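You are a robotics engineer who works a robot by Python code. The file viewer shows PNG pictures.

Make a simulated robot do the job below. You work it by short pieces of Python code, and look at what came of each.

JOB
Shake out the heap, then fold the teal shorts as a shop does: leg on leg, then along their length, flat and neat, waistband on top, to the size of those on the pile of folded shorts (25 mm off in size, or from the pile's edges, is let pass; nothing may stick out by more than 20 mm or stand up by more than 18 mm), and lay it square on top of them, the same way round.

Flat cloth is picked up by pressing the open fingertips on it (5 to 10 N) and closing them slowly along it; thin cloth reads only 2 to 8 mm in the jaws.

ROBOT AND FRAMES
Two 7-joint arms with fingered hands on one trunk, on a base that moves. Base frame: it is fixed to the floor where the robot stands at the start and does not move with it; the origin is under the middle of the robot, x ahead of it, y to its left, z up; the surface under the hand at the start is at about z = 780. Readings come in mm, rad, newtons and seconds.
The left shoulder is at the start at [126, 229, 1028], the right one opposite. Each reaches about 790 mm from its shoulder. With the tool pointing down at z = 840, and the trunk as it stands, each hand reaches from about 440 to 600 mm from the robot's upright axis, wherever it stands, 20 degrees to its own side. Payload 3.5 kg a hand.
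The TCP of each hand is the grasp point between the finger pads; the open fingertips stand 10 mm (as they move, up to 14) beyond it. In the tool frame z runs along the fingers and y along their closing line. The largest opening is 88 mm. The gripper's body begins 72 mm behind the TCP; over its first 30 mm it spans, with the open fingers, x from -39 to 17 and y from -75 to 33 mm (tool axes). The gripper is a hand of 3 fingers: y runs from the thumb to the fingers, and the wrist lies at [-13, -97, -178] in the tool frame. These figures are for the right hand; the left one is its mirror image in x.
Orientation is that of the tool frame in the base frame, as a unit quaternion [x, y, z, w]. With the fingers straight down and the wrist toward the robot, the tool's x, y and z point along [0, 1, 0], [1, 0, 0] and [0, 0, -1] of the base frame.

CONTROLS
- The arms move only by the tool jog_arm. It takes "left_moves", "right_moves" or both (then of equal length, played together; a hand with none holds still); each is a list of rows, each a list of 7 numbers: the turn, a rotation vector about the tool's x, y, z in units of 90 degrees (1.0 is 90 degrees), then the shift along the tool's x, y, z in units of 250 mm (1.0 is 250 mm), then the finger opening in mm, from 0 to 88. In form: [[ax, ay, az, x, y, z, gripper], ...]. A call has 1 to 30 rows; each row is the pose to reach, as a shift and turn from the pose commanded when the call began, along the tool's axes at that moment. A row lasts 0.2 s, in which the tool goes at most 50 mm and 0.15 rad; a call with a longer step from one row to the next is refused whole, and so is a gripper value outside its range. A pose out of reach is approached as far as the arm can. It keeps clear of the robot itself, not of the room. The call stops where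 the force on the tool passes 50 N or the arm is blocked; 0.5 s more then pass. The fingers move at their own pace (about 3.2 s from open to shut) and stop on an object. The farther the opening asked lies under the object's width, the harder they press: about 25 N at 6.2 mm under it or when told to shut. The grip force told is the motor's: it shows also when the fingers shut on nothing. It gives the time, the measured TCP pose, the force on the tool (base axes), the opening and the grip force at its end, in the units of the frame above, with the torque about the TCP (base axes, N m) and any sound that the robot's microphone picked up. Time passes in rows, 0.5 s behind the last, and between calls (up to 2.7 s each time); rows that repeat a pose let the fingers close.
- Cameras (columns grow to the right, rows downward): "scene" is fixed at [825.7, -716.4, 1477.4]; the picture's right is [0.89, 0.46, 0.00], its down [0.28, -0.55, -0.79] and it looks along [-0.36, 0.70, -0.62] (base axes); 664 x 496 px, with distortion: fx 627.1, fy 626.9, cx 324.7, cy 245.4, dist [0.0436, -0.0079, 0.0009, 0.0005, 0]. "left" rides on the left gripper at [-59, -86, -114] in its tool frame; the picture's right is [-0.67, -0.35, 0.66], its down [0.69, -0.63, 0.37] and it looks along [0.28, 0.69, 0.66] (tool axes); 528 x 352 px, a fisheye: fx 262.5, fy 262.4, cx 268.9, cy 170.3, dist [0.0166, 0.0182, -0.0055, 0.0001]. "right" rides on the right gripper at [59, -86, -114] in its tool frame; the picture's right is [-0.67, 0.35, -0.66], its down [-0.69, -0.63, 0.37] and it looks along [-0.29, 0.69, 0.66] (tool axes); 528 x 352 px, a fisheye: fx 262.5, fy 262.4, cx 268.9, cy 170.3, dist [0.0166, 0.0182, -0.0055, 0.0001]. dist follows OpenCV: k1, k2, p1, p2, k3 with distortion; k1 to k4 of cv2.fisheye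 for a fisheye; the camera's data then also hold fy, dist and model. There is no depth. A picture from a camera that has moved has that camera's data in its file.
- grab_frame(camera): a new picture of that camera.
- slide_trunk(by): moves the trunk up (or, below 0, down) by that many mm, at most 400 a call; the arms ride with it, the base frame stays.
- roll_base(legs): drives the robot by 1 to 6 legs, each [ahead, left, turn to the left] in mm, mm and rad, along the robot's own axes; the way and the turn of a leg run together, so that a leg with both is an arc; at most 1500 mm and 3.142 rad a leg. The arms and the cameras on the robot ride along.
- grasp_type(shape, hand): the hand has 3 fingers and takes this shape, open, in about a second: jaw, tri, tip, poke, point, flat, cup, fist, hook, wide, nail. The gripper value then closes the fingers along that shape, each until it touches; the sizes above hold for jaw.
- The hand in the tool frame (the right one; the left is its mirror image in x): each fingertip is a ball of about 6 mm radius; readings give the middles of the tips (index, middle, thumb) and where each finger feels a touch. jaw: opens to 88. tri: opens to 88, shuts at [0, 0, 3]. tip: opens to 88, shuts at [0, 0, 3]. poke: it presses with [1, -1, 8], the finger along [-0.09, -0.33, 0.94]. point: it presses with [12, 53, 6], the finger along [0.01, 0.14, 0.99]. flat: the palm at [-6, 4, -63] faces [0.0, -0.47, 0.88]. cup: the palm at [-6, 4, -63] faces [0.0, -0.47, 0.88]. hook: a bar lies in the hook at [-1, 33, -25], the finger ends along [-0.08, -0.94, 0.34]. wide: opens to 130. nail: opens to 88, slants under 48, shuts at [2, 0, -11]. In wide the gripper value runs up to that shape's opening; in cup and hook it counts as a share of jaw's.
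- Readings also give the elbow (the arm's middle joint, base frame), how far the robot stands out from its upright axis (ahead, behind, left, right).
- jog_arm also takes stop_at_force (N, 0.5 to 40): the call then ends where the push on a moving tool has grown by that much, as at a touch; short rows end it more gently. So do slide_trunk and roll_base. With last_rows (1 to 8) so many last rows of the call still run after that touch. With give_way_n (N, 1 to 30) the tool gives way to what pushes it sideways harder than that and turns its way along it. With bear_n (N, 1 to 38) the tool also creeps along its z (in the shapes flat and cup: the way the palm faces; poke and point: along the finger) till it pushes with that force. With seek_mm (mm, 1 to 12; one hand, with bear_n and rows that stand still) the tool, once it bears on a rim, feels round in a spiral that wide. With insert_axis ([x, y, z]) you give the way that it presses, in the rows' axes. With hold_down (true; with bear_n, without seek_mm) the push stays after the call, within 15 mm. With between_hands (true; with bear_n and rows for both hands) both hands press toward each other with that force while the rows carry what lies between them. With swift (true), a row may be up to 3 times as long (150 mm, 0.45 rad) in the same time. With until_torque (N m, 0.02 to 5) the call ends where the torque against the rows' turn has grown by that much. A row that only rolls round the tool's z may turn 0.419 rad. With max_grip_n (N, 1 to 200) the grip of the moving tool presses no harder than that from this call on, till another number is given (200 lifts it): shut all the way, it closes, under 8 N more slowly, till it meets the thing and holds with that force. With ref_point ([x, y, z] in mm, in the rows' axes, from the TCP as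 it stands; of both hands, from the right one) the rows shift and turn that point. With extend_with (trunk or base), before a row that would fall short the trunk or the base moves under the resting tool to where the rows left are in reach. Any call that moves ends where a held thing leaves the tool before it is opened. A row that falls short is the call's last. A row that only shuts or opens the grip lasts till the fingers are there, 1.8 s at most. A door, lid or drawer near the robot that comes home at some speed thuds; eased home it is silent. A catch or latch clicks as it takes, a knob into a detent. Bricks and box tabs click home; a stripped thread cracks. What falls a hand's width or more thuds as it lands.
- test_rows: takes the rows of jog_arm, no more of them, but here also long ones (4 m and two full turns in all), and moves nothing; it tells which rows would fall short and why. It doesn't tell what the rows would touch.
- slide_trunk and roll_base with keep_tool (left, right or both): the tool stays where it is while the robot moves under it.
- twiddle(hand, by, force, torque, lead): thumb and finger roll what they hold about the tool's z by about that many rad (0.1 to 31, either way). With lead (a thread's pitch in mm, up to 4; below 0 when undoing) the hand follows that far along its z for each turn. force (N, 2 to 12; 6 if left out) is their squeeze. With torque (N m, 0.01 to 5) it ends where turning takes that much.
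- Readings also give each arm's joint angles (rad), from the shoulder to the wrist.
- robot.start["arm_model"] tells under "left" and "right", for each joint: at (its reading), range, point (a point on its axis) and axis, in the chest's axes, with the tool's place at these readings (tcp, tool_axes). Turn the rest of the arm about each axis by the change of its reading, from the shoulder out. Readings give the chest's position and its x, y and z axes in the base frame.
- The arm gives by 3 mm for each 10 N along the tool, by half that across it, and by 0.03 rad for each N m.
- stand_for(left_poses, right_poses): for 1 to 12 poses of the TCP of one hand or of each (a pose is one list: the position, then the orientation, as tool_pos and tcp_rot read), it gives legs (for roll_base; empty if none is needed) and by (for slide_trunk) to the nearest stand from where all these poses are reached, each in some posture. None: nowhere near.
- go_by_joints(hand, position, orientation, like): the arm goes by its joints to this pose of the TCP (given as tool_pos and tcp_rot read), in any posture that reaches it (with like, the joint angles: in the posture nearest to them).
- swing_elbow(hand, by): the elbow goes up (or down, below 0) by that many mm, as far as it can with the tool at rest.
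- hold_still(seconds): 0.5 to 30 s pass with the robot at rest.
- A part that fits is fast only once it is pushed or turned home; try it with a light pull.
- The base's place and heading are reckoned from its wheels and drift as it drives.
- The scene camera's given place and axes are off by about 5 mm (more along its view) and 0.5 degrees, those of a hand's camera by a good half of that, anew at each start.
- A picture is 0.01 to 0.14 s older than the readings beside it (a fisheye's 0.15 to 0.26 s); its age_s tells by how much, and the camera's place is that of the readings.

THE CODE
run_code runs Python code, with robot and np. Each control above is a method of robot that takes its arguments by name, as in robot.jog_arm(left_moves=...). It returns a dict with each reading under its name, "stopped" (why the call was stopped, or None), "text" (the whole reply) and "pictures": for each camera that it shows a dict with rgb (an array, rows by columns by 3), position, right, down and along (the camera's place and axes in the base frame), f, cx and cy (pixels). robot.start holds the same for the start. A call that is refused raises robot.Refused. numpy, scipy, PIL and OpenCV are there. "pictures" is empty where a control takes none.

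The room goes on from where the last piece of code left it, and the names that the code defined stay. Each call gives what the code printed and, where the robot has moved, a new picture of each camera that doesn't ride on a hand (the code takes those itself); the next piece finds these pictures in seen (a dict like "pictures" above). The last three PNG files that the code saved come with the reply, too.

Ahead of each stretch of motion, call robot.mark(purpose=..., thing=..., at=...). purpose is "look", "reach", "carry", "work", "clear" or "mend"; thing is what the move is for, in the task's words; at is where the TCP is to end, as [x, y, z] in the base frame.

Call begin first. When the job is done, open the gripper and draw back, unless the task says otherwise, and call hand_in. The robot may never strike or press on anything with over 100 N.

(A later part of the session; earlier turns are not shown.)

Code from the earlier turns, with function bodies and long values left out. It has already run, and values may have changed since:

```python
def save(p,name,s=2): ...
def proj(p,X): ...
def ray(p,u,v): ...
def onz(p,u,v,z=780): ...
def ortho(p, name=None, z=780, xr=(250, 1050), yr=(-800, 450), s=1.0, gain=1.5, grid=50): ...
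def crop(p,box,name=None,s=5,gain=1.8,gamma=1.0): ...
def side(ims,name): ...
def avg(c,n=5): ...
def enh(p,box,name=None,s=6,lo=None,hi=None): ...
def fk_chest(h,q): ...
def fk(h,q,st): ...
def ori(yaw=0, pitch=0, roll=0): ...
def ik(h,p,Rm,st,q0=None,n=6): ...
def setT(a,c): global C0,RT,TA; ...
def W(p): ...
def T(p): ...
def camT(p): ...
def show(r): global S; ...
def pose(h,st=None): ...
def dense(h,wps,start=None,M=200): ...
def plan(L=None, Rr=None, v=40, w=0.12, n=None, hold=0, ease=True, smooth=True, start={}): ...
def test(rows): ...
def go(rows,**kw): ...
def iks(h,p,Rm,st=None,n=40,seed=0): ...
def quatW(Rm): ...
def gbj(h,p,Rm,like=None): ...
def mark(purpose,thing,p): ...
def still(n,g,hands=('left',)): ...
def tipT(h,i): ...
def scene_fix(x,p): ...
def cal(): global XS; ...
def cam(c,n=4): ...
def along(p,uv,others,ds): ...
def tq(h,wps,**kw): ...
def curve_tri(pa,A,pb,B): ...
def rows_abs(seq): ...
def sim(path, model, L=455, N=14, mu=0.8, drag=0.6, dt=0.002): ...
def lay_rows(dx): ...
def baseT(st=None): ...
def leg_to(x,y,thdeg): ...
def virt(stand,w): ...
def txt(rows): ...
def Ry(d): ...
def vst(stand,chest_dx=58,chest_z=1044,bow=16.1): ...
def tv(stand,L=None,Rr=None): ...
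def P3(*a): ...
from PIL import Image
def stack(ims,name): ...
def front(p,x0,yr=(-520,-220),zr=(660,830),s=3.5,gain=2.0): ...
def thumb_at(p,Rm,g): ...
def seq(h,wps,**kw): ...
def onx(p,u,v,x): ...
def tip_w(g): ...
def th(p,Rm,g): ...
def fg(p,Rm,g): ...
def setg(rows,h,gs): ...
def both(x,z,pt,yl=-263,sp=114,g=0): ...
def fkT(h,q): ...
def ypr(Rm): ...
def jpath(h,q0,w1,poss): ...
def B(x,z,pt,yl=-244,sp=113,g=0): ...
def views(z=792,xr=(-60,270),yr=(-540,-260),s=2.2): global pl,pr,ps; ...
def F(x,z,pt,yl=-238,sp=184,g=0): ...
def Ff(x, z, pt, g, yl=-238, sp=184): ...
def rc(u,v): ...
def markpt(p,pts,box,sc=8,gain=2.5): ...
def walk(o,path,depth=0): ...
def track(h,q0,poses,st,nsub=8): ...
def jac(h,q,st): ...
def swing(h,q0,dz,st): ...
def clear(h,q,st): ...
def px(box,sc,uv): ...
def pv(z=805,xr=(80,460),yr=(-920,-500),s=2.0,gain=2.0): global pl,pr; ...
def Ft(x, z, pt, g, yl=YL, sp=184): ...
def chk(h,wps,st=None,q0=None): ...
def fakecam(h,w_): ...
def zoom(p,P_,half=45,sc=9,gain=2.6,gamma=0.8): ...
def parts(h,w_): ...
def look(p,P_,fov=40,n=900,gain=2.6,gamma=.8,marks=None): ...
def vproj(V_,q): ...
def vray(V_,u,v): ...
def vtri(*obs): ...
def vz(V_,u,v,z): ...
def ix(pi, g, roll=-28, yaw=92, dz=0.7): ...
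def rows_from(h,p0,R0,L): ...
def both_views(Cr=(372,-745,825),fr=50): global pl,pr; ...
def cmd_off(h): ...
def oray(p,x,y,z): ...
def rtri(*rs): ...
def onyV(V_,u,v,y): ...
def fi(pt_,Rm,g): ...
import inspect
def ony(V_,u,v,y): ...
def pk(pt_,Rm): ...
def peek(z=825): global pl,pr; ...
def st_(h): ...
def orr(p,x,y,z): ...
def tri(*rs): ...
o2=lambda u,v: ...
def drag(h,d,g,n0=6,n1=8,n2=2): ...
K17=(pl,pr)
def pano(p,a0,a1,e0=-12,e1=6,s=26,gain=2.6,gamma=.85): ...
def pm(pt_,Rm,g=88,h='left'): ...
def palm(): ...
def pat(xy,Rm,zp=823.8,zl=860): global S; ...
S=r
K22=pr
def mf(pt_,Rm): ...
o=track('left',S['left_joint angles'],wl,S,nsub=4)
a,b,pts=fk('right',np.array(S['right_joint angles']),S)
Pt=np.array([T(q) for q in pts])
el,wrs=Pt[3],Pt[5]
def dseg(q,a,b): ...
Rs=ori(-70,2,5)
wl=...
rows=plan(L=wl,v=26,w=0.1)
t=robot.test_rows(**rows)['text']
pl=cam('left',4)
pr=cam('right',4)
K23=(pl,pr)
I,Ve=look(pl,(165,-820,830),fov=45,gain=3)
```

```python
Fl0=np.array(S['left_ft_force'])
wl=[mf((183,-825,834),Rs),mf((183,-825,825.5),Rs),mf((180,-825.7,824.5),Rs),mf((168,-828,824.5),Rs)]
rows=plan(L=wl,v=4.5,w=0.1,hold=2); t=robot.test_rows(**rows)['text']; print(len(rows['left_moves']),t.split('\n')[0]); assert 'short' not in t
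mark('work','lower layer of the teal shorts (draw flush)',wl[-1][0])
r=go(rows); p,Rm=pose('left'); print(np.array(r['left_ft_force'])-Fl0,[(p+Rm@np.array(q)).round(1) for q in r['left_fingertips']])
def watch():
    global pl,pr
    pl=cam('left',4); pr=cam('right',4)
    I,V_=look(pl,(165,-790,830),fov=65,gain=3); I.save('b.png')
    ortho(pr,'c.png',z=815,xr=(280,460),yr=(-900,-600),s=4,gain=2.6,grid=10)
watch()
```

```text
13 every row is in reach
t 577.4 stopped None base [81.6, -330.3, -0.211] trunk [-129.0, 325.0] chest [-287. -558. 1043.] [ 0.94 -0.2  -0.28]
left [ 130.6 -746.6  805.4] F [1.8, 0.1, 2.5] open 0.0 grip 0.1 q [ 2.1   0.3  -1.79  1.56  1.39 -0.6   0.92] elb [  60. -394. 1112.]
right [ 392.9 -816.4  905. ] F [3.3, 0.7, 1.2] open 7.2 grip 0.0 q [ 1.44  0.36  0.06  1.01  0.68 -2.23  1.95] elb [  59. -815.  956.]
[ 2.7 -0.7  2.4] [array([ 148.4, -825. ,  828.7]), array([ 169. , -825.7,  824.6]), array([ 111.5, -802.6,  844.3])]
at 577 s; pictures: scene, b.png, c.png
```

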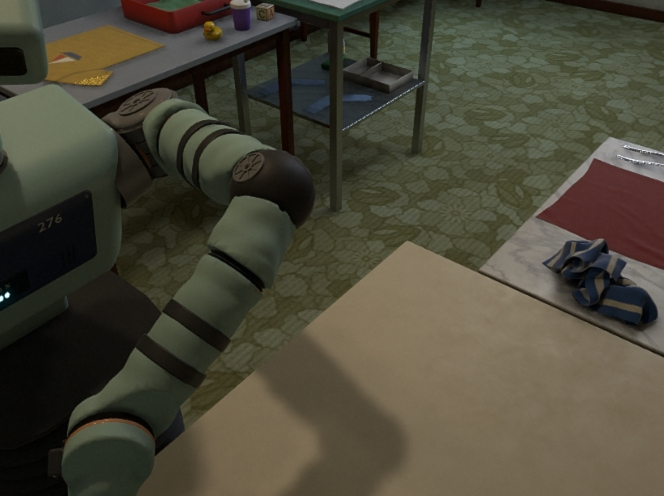

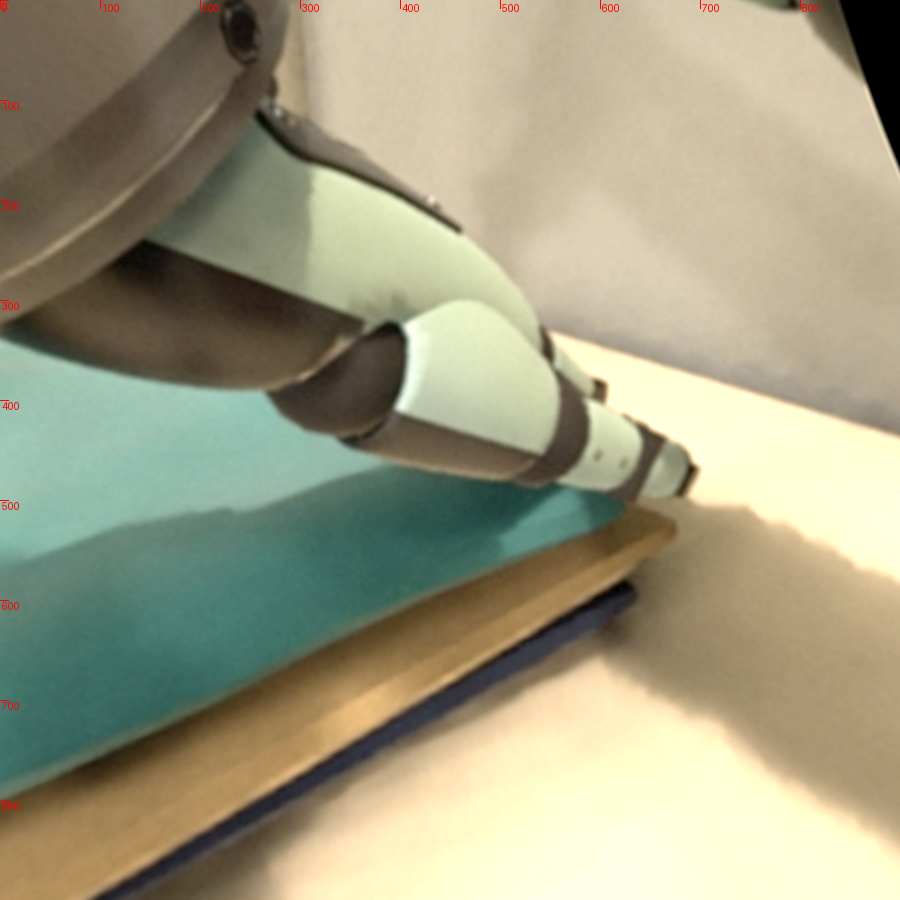

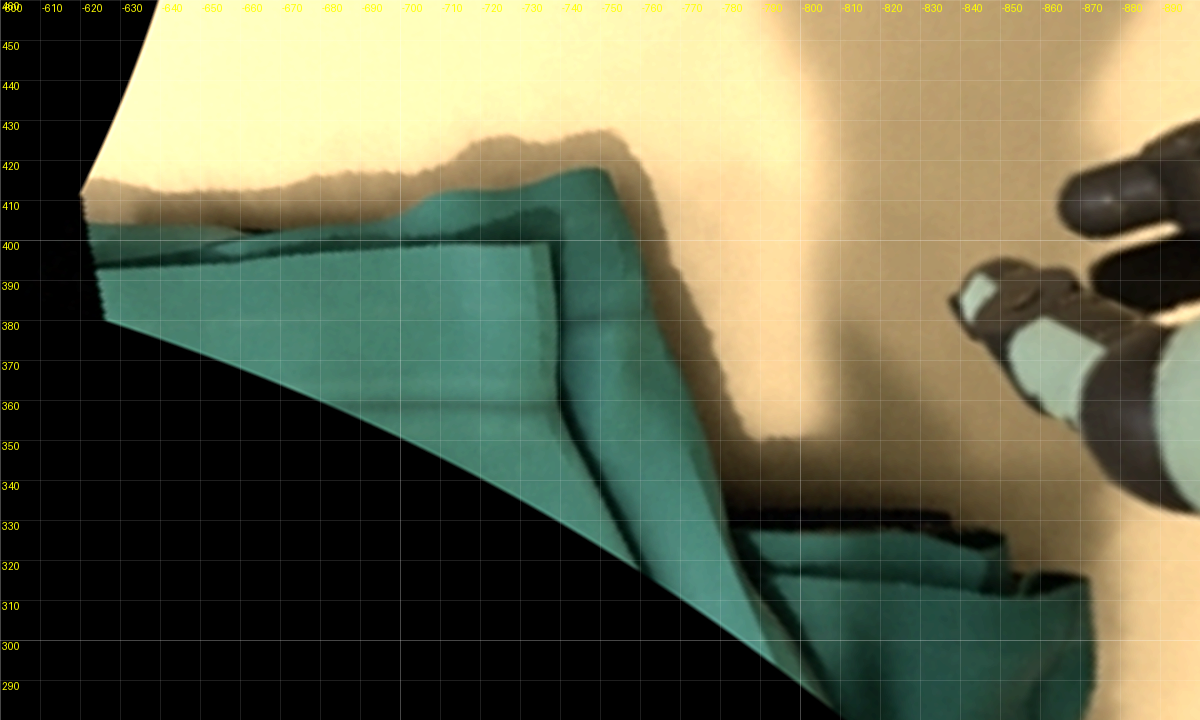

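```python
print(pl['position'])
ortho(pl,'a.png',z=823,xr=(90,260),yr=(-870,-640),s=4,gain=3,grid=10)
ortho(K23[0],'b.png',z=823,xr=(90,260),yr=(-870,-640),s=4,gain=3,grid=10)
```

```text
[  35.29850152 -685.12197147  909.6       ]
at 577 s; pictures: a.png, b.png
```

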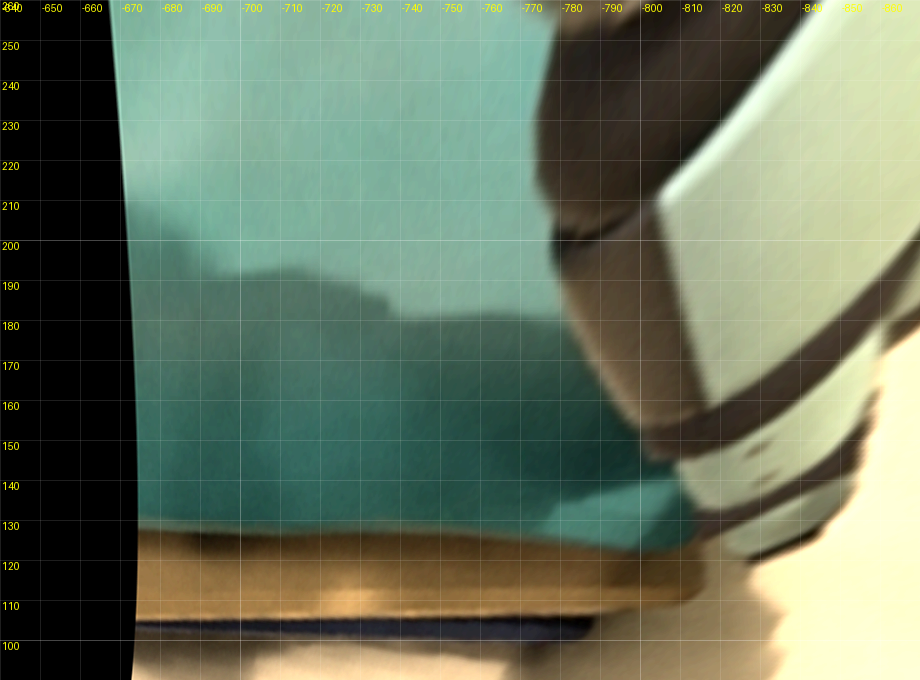

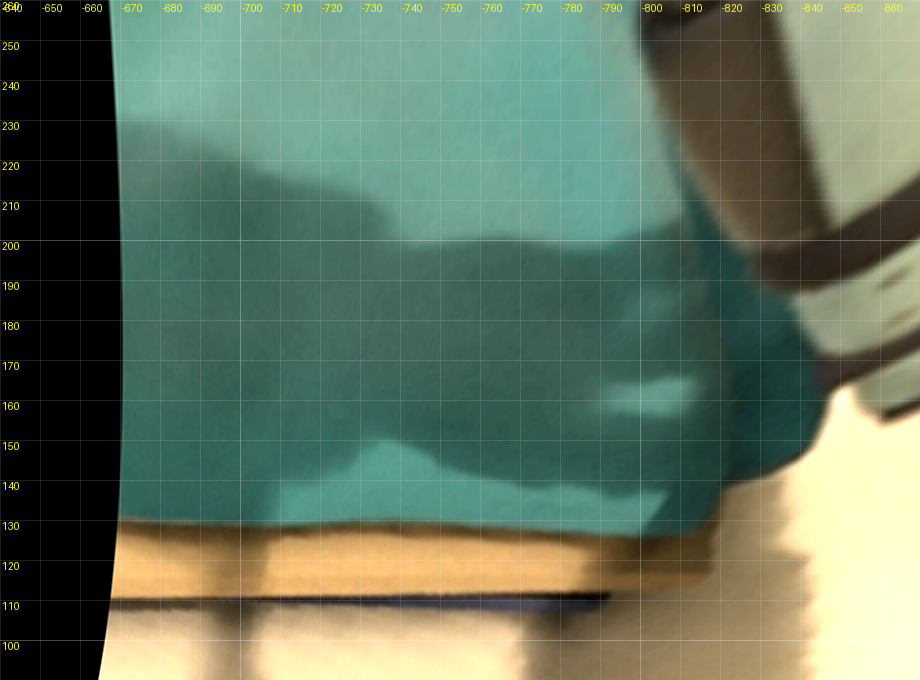

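```python
pr=cam('right',6)
ims=[np.array(ortho(p,None,z=815,xr=(300,440),yr=(-890,-610),s=4,gain=2.6,grid=10)) for p in (K22,K23[1],pr)]
Image.fromarray(np.vstack(ims)).save('a.png')
for p in (K22,K23[1],pr): print(np.round(p['position'],1),np.round(p['along'],3),np.round(p['right'],3))
```

```text
[ 389.3 -740.8 1040.1] [ 0.164 -0.583 -0.796] [-0.484 -0.751  0.45 ]
[ 389.1 -741.9 1039.9] [ 0.167 -0.583 -0.795] [-0.483 -0.751  0.449]
[ 388.9 -741.9 1040. ] [ 0.167 -0.583 -0.795] [-0.483 -0.751  0.45 ]
at 577 s; pictures: a.png
```

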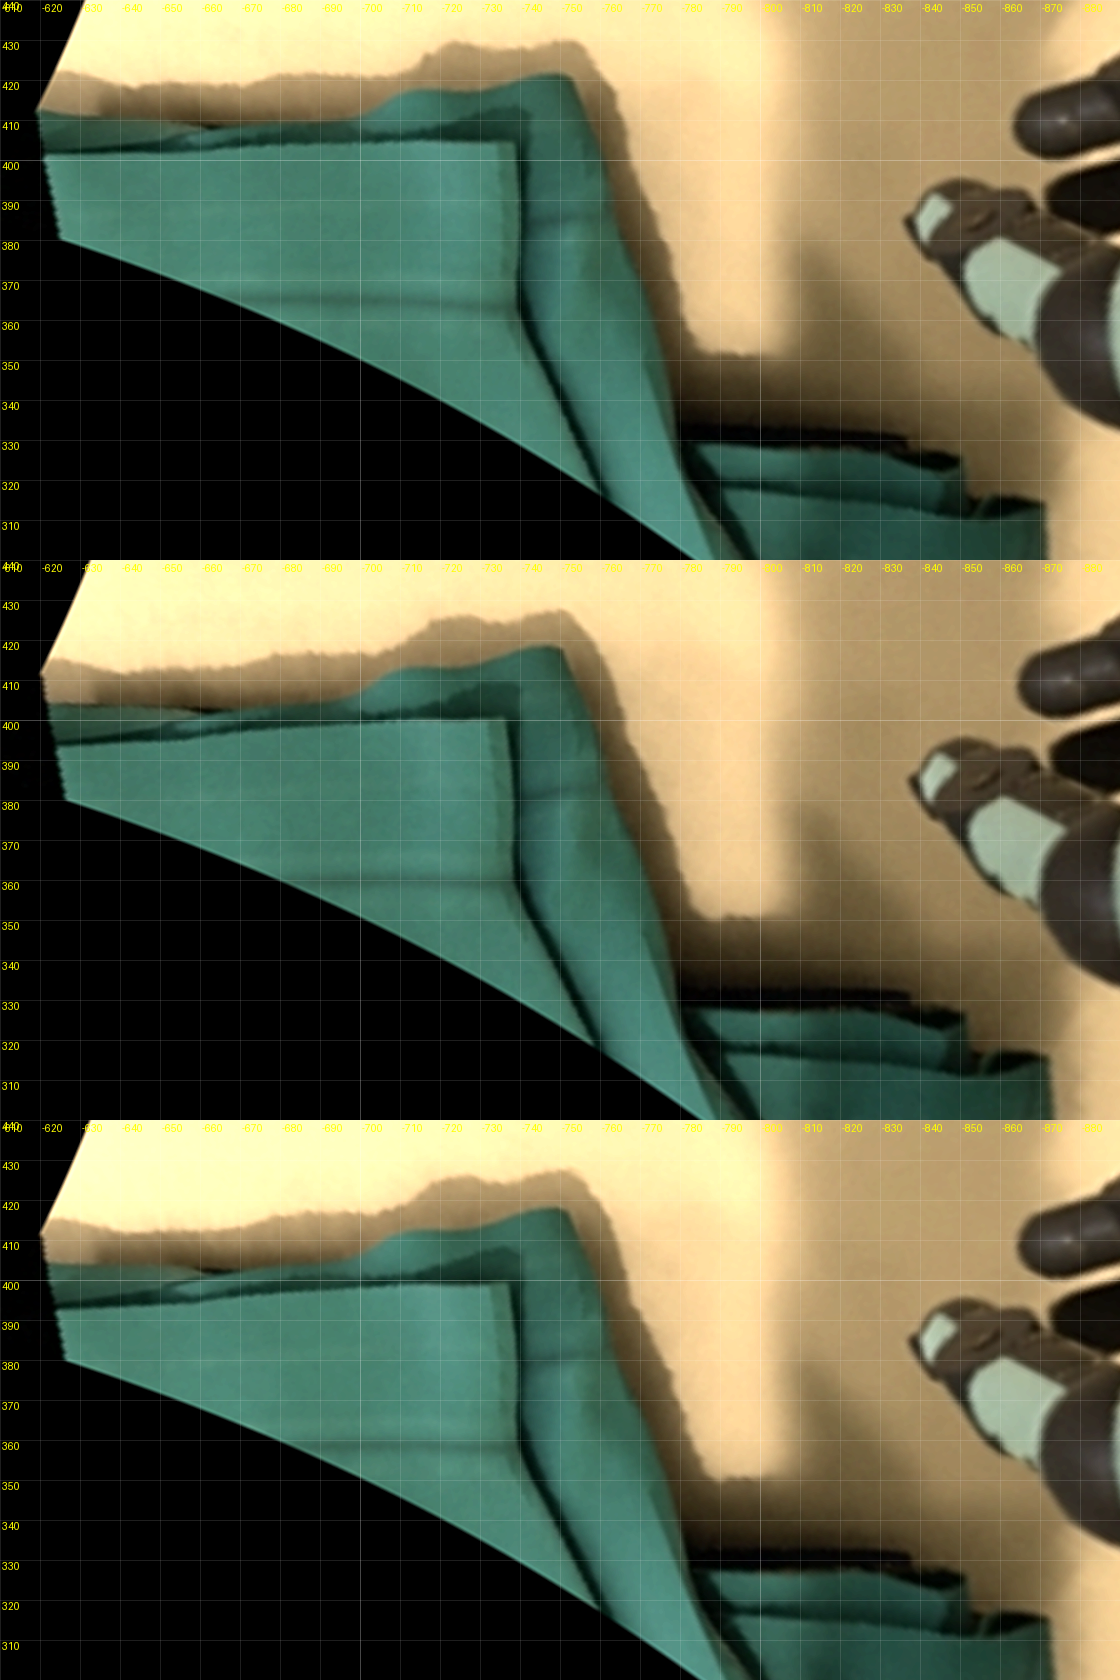

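```python
wl=[mf((166,-830,823.3),Rs),mf((155,-833,823.3),Rs)]
rows=plan(L=wl,v=4,w=0.1,hold=2,start={'left':st_('left')}); t=robot.test_rows(**rows)['text']; print(len(rows['left_moves']),t.split('\n')[0]); assert 'short' not in t
r=go(rows); p,Rm=pose('left'); print(np.array(r['left_ft_force'])-Fl0,[(p+Rm@np.array(q)).round(1) for q in r['left_fingertips']],r.get('left_touch'))
pr0=pr
pl=cam('left',4); pr=cam('right',4)
Image.fromarray(np.vstack([np.array(ortho(p,None,z=815,xr=(300,440),yr=(-890,-610),s=4,gain=2.6,grid=10)) for p in (pr0,pr)])).save('a.png')
ortho(pl,'b.png',z=823,xr=(90,260),yr=(-870,-640),s=4,gain=3,grid=10); print(pl['position'])
```

```text
8 every row is in reach
t 579.1 stopped None base [81.6, -330.3, -0.211] trunk [-129.0, 325.0] chest [-287. -558. 1043.] [ 0.94 -0.2  -0.28]
left [ 118.5 -751.2  804.1] F [0.6, 2.2, 1.2] open 0.0 grip 0.0 q [ 2.11  0.29 -1.79  1.57  1.39 -0.61  0.95] elb [  58. -400. 1113.]
right [ 392.8 -816.5  904.8] F [3.9, 0.2, 1.4] open 7.2 grip 0.1 q [ 1.44  0.36  0.06  1.01  0.68 -2.23  1.95] elb [  59. -815.  956.]
[1.5 1.4 1.1] [array([ 135.8, -829.9,  826.5]), array([ 156.6, -832.3,  822.9]), array([  99.3, -807.4,  842.7])] None
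[  24.77359736 -689.93511932  909.8       ]
at 579 s; pictures: scene, a.png, b.png
```

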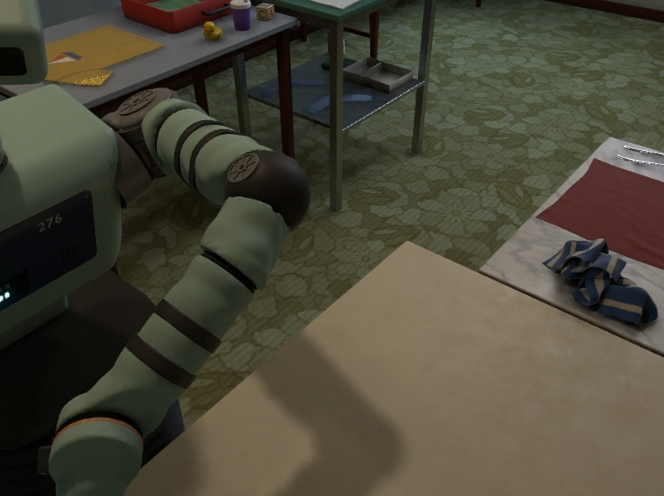

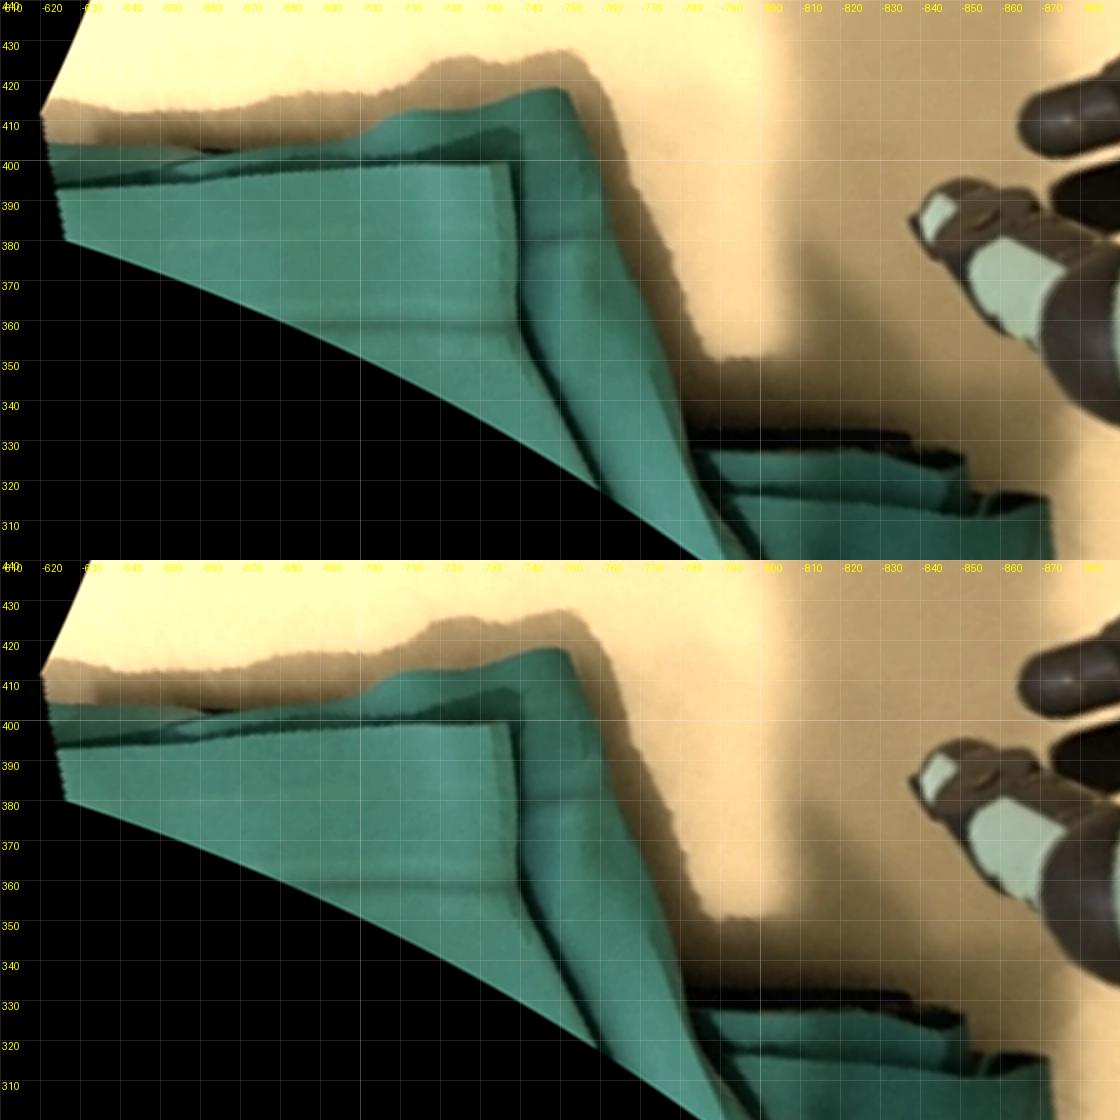

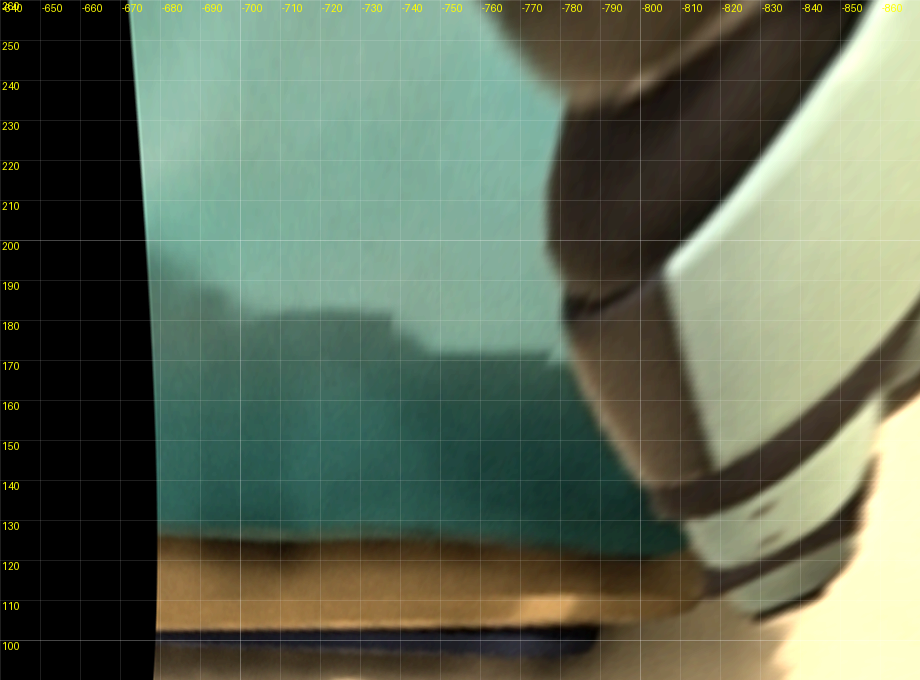

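```python
p0,R0=st_('left'); L=[]
for dz in (-1.5,-3,-4.5,-5.5,-5.5): L.append((p0+np.array([0,0,dz]),R0,88))
r=go(rows_from('left',p0,R0,L)); p,Rm=pose('left'); Fz=(np.array(r['left_ft_force'])-Fl0); print(Fz,[(p+Rm@np.array(q)).round(1) for q in r['left_fingertips']],r.get('left_touch'),cmd_off('left').round(1))
if Fz[2]>3:
    p0,R0=st_('left'); L=[(p0+np.array([-1,-0.2,0])*d,R0,88) for d in (1,3,5.5,8,10,11,11,11)]
    r=go(rows_from('left',p0,R0,L)); p,Rm=pose('left'); print(np.array(r['left_ft_force'])-Fl0,[(p+Rm@np.array(q)).round(1) for q in r['left_fingertips']],r.get('left_touch'))
pr0=pr
pl=cam('left',4); pr=cam('right',4)
Image.fromarray(np.vstack([np.array(ortho(p,None,z=815,xr=(300,440),yr=(-890,-610),s=4,gain=2.6,grid=10)) for p in (pr0,pr)])).save('a.png')
I,V_=look(pl,(150,-800,825),fov=45,gain=3); I.save('b.png')
```

```text
t 580.6 stopped None base [81.6, -330.3, -0.211] trunk [-129.0, 325.0] chest [-287. -558. 1043.] [ 0.94 -0.2  -0.28]
left [ 118.5 -750.9  800. ] F [-1.2, 2.2, 3.3] open 0.0 grip 0.0 q [ 2.1   0.29 -1.79  1.57  1.36 -0.61  0.96] elb [  59. -399. 1109.]
right [ 392.6 -816.2  904.9] F [3.9, 0.2, 0.8] open 7.2 grip 0.0 q [ 1.44  0.36  0.06  1.01  0.68 -2.23  1.95] elb [  59. -815.  956.]
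[-0.3  1.4  3.2] [array([ 135.8, -829.5,  823. ]), array([ 155. , -832.1,  819.7]), array([  99.2, -806.9,  839. ])] None [ 0.4 -1.5 -1.6]
t 582.3 stopped None base [81.6, -330.3, -0.211] trunk [-129.0, 325.0] chest [-287. -558. 1043.] [ 0.94 -0.2  -0.28]
left [ 106.9 -753.6  799.2] F [0.6, 2.0, 3.0] open 0.0 grip 0.0 q [ 2.12  0.27 -1.8   1.6   1.32 -0.62  1.04] elb [  57. -404. 1113.]
right [ 392.8 -816.4  904.9] F [3.9, 0.8, 1.2] open 7.2 grip 0.0 q [ 1.44  0.36  0.06  1.01  0.68 -2.23  1.95] elb [  59. -815.  956.]
[1.5 1.2 2.9] [array([ 124.4, -832.2,  821.9]), array([ 145.1, -834.3,  818.9]), array([  87.8, -809.7,  838. ])] None
at 582 s; pictures: scene, a.png, b.png
```

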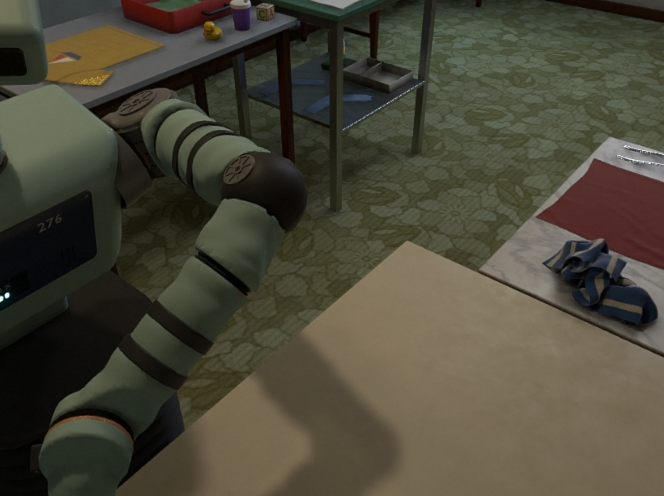

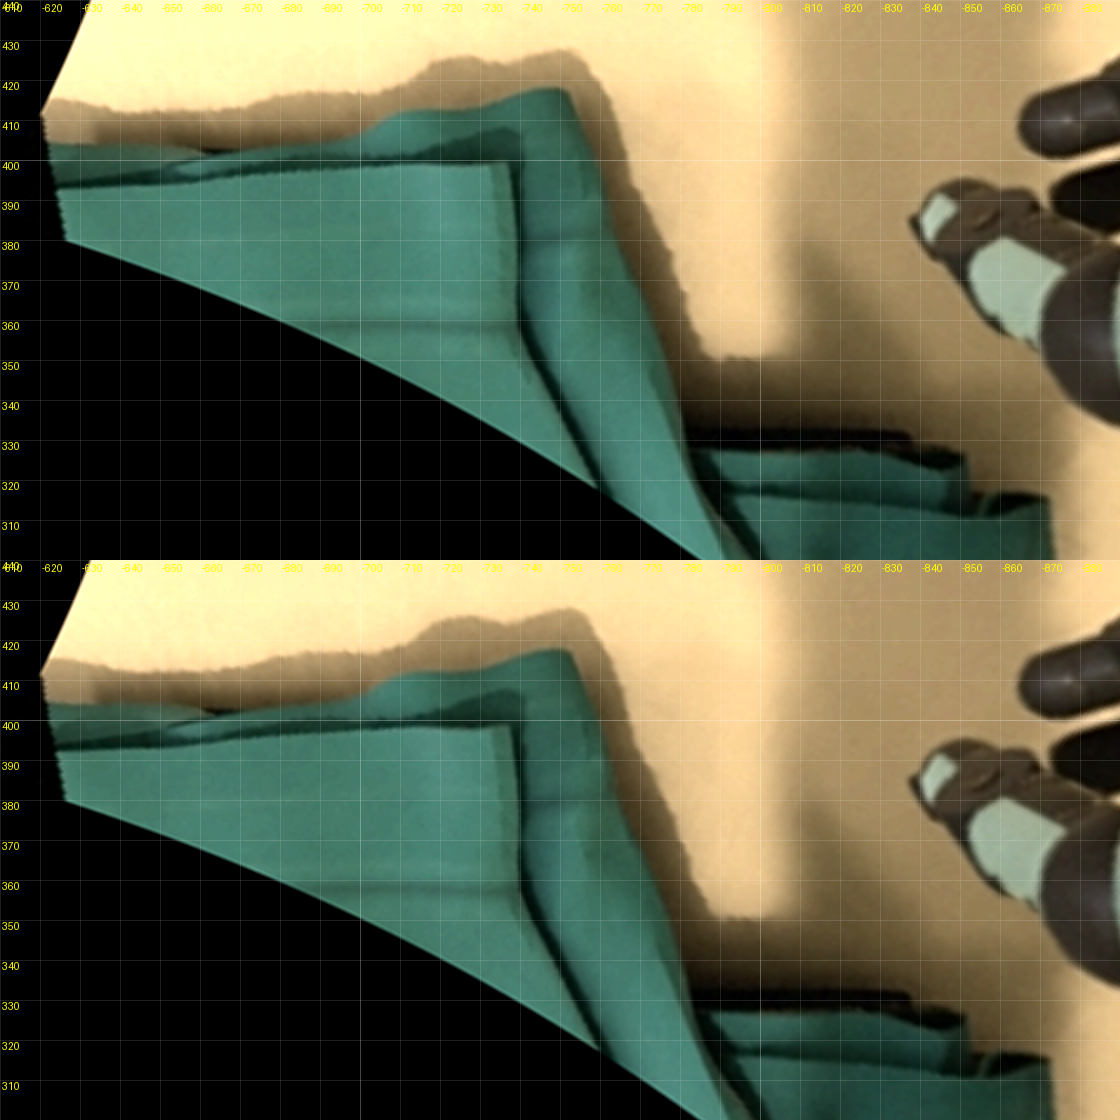

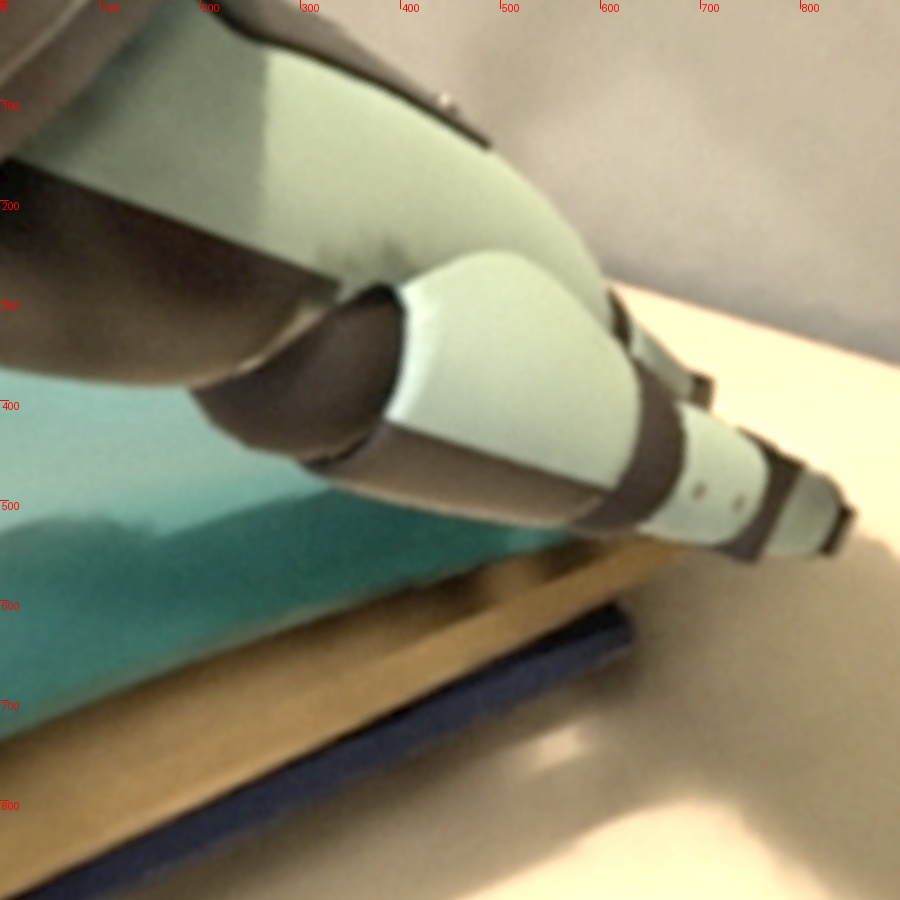

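```python
wl=[mf((146,-833,842),Rs),mf((175,-815,858),ori(-68,5,5)),mf((205,-790,866),ori(-66,6,5))]
for w_ in wl:
    P_=parts('left',w_); print([round(dseg(np.array(P_[k]),el,wrs)) for k in ('cam','wrist')], round(dseg(w_[0]+w_[1]@np.array([6,10,-95]),el,wrs)))
rows=plan(L=wl,v=12,w=0.1,hold=2,start={'left':st_('left')}); t=robot.test_rows(**rows)['text']; assert 'short' not in t
mark('look','loop of the lower layer of the teal shorts',wl[-1][0])
r=go(rows)
pl=cam('left',6); pr=cam('right',4); K24=(pl,pr); print(pl['position'])
I,Vf=look(pl,(155,-820,825),fov=35,gain=3.2); I.save('b.png')
ortho(pl,'a.png',z=823,xr=(90,260),yr=(-870,-640),s=4,gain=3,grid=10)
```

```text
[134, 155] 77
[143, 174] 90
[162, 194] 110
t 584.8 stopped None base [81.6, -330.3, -0.211] trunk [-129.0, 325.0] chest [-287. -558. 1043.] [ 0.94 -0.2  -0.28]
left [ 164.  -711.8  840.8] F [-0.9, 0.4, -0.4] open 0.0 grip 0.0 q [ 2.13  0.46 -1.78  1.63  1.36 -0.58  0.95] elb [  62. -351. 1132.]
right [ 392.9 -816.4  904.8] F [5.2, 0.8, 0.8] open 7.2 grip 0.1 q [ 1.44  0.36  0.06  1.02  0.68 -2.24  1.95] elb [  59. -815.  956.]
[  62.45039337 -651.48308372  939.4       ]
at 585 s; pictures: scene, b.png, a.png
```

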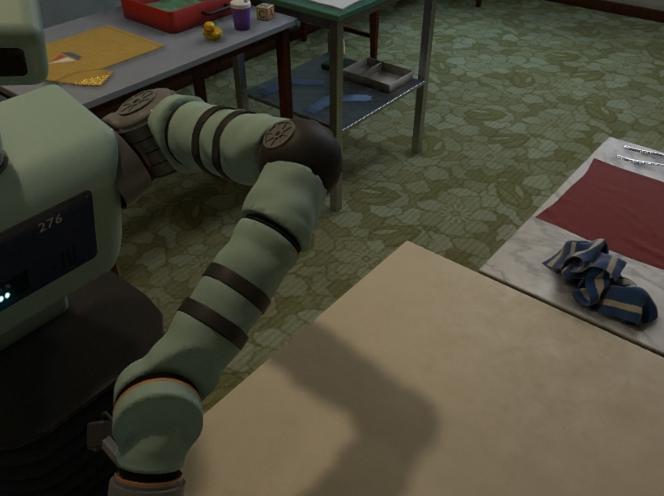

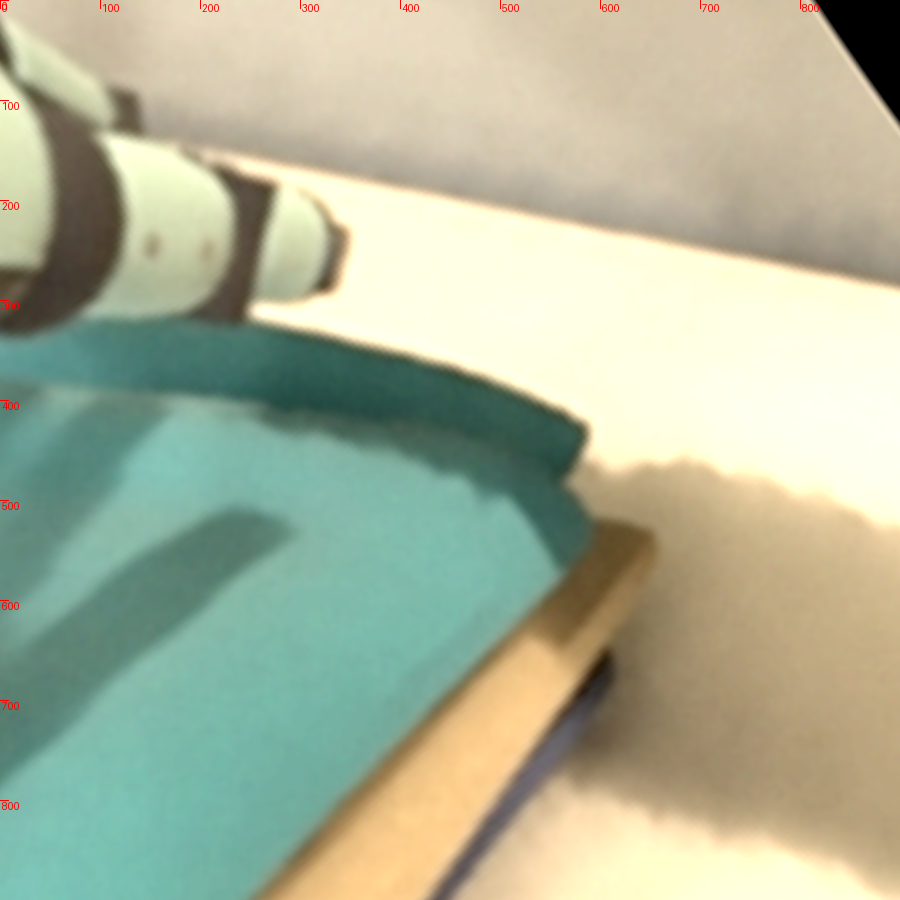

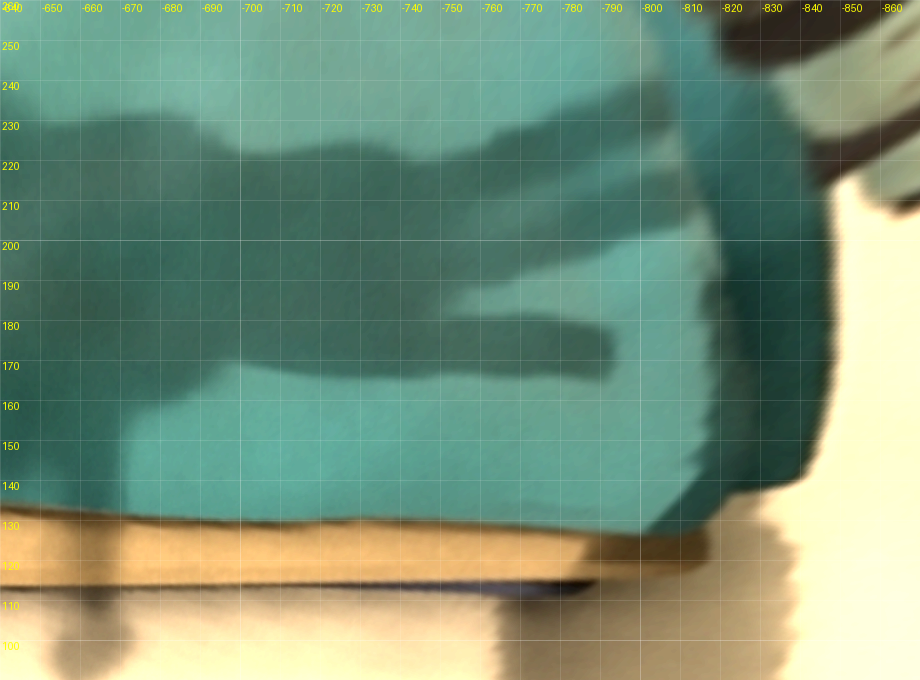

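```python
def armpts(h,q):
    a,b,pts=fk(h,q,S); return np.array([T(x) for x in pts])
Rs=ori(-68,-10,-8)
wl=[mf((185,-812,855),ori(-67,-2,-2)),mf((172,-823,843),Rs),mf((172,-823,820),Rs),mf((156,-826,820),Rs)]
ql=chk('left',wl)
for yaw,pitch,roll in ((25,0,5),(40,0,3),(40,0,12),(15,0,12)):
    Rx=ori(yaw,pitch,roll)
    wr=[((350,-835,900),ori((yaw-62)/2,-4,(roll+12)/2),8),((285,-830,860),Rx,8),((285,-830,823),Rx,8)]
    q=chk('right',wr); Pt=armpts('right',q); P_=parts('right',wr[-1]); print(yaw,roll,P_,Pt[3].round())
    for w_ in wl[1:]:
        Lp=[w_[0]+w_[1]@np.array(v) for v in ([6,40,-65],[6,10,-95],[6,-30,-125],[13,-97,-178],[-59,-86,-114])]
        print('    cam',[round(np.linalg.norm(x-P_['cam'])) for x in Lp],'forearm',[round(dseg(x,Pt[3],Pt[5])) for x in Lp])
w_=wl[2]; print([(w_[0]+w_[1]@np.array(v)).round() for v in ([-10,80.5,-20.5],[-34,47,-39])])
```

```text
left j4 [1.47, 1.28, 1.27, 1.34] table [191.0, 200.0, 177.0, 177.0]  err 0 q [ 2.08  0.26 -1.69  1.34  2.11 -0.85  0.49]
right j4 [1.36, 1.58, 1.57] table [62.0, 16.0, 3.0] ('wall', [90.0, 53.0, 59.0]) err 0 q [ 0.91  0.51  0.18  1.57  1.39 -2.01  0.46]
25 5 {'cam': [186.0, -822.0, 942.0], 'wrist': [209.0, -897.0, 999.0], 'thumb': [276.0, -834.0, 820.0], 'fing': [295.0, -827.0, 820.0]} [ -31. -907.  842.]
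    cam [62, 69, 106, 184, 175] forearm [129, 142, 173, 239, 212]
    cam [79, 75, 103, 174, 172] forearm [139, 147, 173, 235, 208]
    cam [84, 80, 107, 176, 181] forearm [132, 142, 170, 234, 207]
right j4 [1.34, 1.48, 1.47] table [66.0, 26.0, 9.0] ('wall', [84.0, 51.0, 59.0]) err 0 q [ 0.95  0.53  0.19  1.47  1.54 -2.07  0.22]
40 3 {'cam': [185.0, -845.0, 940.0], 'wrist': [225.0, -909.0, 1000.0], 'thumb': [277.0, -836.0, 820.0], 'fing': [294.0, -825.0, 820.0]} [ -22. -907.  852.]
    cam [77, 90, 128, 204, 192] forearm [135, 150, 183, 251, 220]
    cam [91, 94, 124, 195, 189] forearm [144, 154, 182, 246, 215]
    cam [94, 97, 127, 197, 197] forearm [137, 149, 179, 245, 214]
right j4 [1.34, 1.35, 1.34] table [62.0, 35.0, 17.0] ('wall', [81.0, 50.0, 50.0]) err 0 q [ 1.    0.52  0.25  1.34  1.65 -2.15  0.26]
40 12 {'cam': [197.0, -859.0, 947.0], 'wrist': [243.0, -930.0, 994.0], 'thumb': [277.0, -836.0, 820.0], 'fing': [294.0, -825.0, 820.0]} [ -11. -903.  862.]
    cam [95, 108, 143, 216, 209] forearm [142, 160, 195, 267, 226]
    cam [109, 113, 141, 208, 207] forearm [149, 162, 193, 260, 220]
    cam [113, 117, 145, 211, 215] forearm [142, 156, 189, 258, 217]
right j4 [1.39, 1.6, 1.58] table [56.0, 11.0, -1.0] ('wall', [91.0, 56.0, 63.0]) err 0 q [ 0.89  0.49  0.22  1.58  1.36 -2.    0.63]
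15 12 {'cam': [193.0, -819.0, 947.0], 'wrist': [204.0, -903.0, 994.0], 'thumb': [275.0, -832.0, 820.0], 'fing': [295.0, -829.0, 820.0]} [ -35. -903.  835.]
    cam [67, 70, 105, 181, 177] forearm [131, 145, 177, 244, 214]
    cam [84, 78, 103, 171, 175] forearm [140, 149, 177, 240, 210]
    cam [91, 84, 108, 174, 184] forearm [133, 144, 173, 239, 209]
[array([ 152., -823.,  828.]), array([ 122., -803.,  856.])]
at 585 s; pictures: none, as the robot has not moved
```

```python
Rh=ori(42,0,12)
wr=[((355,-832,898),ori(-15,-4,12),8),((305,-832,872),ori(28,0,12),8),((287,-830,845),Rh,8),((287,-830,823),Rh,8)]
wl=[mf((200,-795,864),ori(-66,4,3)),mf((187,-810,856),ori(-67,-3,-3)),mf((175,-821,848),Rs),mf((173,-823,843),Rs)]
chk('right',wr); chk('left',wl)
rows=plan(L=wl,Rr=wr,v=14,w=0.12,hold=2); t=robot.test_rows(**rows)['text']; print(len(rows['left_moves']),t.split('\n')[0]); assert 'short' not in t
mark('work','hems of the teal shorts (hold down)',wr[-1][0])
r=go(rows); print(cmd_off('right').round(1),r.get('right_touch'))
pl=cam('left',4); pr=cam('right',6); K25=(pl,pr); print(pr['position'])
Image.fromarray(np.clip(np.hstack([pl['rgb'],pr['rgb']])*2.2,0,255).astype('uint8')).resize((1848,616),Image.BICUBIC).save('a.png')
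ortho(pr,'c.png',z=828,xr=(150,440),yr=(-890,-610),s=3,gain=2.6,grid=10)
```

```text
right j4 [1.34, 1.37, 1.31, 1.3] table [62.0, 39.0, 32.0, 21.0] ('wall', [85.0, 57.0, 48.0, 48.0]) err 0 q [ 1.02  0.53  0.23  1.3   1.67 -2.14  0.23]
left j4 [1.59, 1.45, 1.28, 1.28] table [180.0, 195.0, 205.0, 200.0]  err 0 q [ 2.08  0.27 -1.64  1.28  2.18 -0.93  0.43]
21 every row is in reach
t 590.2 stopped None base [81.6, -330.3, -0.211] trunk [-129.0, 325.0] chest [-289. -558. 1043.] [ 0.94 -0.2  -0.28]
left [ 130.5 -743.5  844.5] F [-0.8, 2.6, -0.7] open 0.0 grip 0.0 q [ 2.09  0.28 -1.64  1.28  2.19 -0.93  0.43] elb [  58. -403. 1108.]
right [ 286.4 -829.6  826.7] F [5.4, 0.0, 13.3] open 6.8 grip 0.0 q [ 1.02  0.53  0.24  1.32  1.69 -2.16  0.23] elb [  -9. -905.  868.]
[-0.9  0.8 -4.5] None
[ 199.44603582 -864.49877316  950.        ]
at 590 s; pictures: scene, a.png, c.png
```

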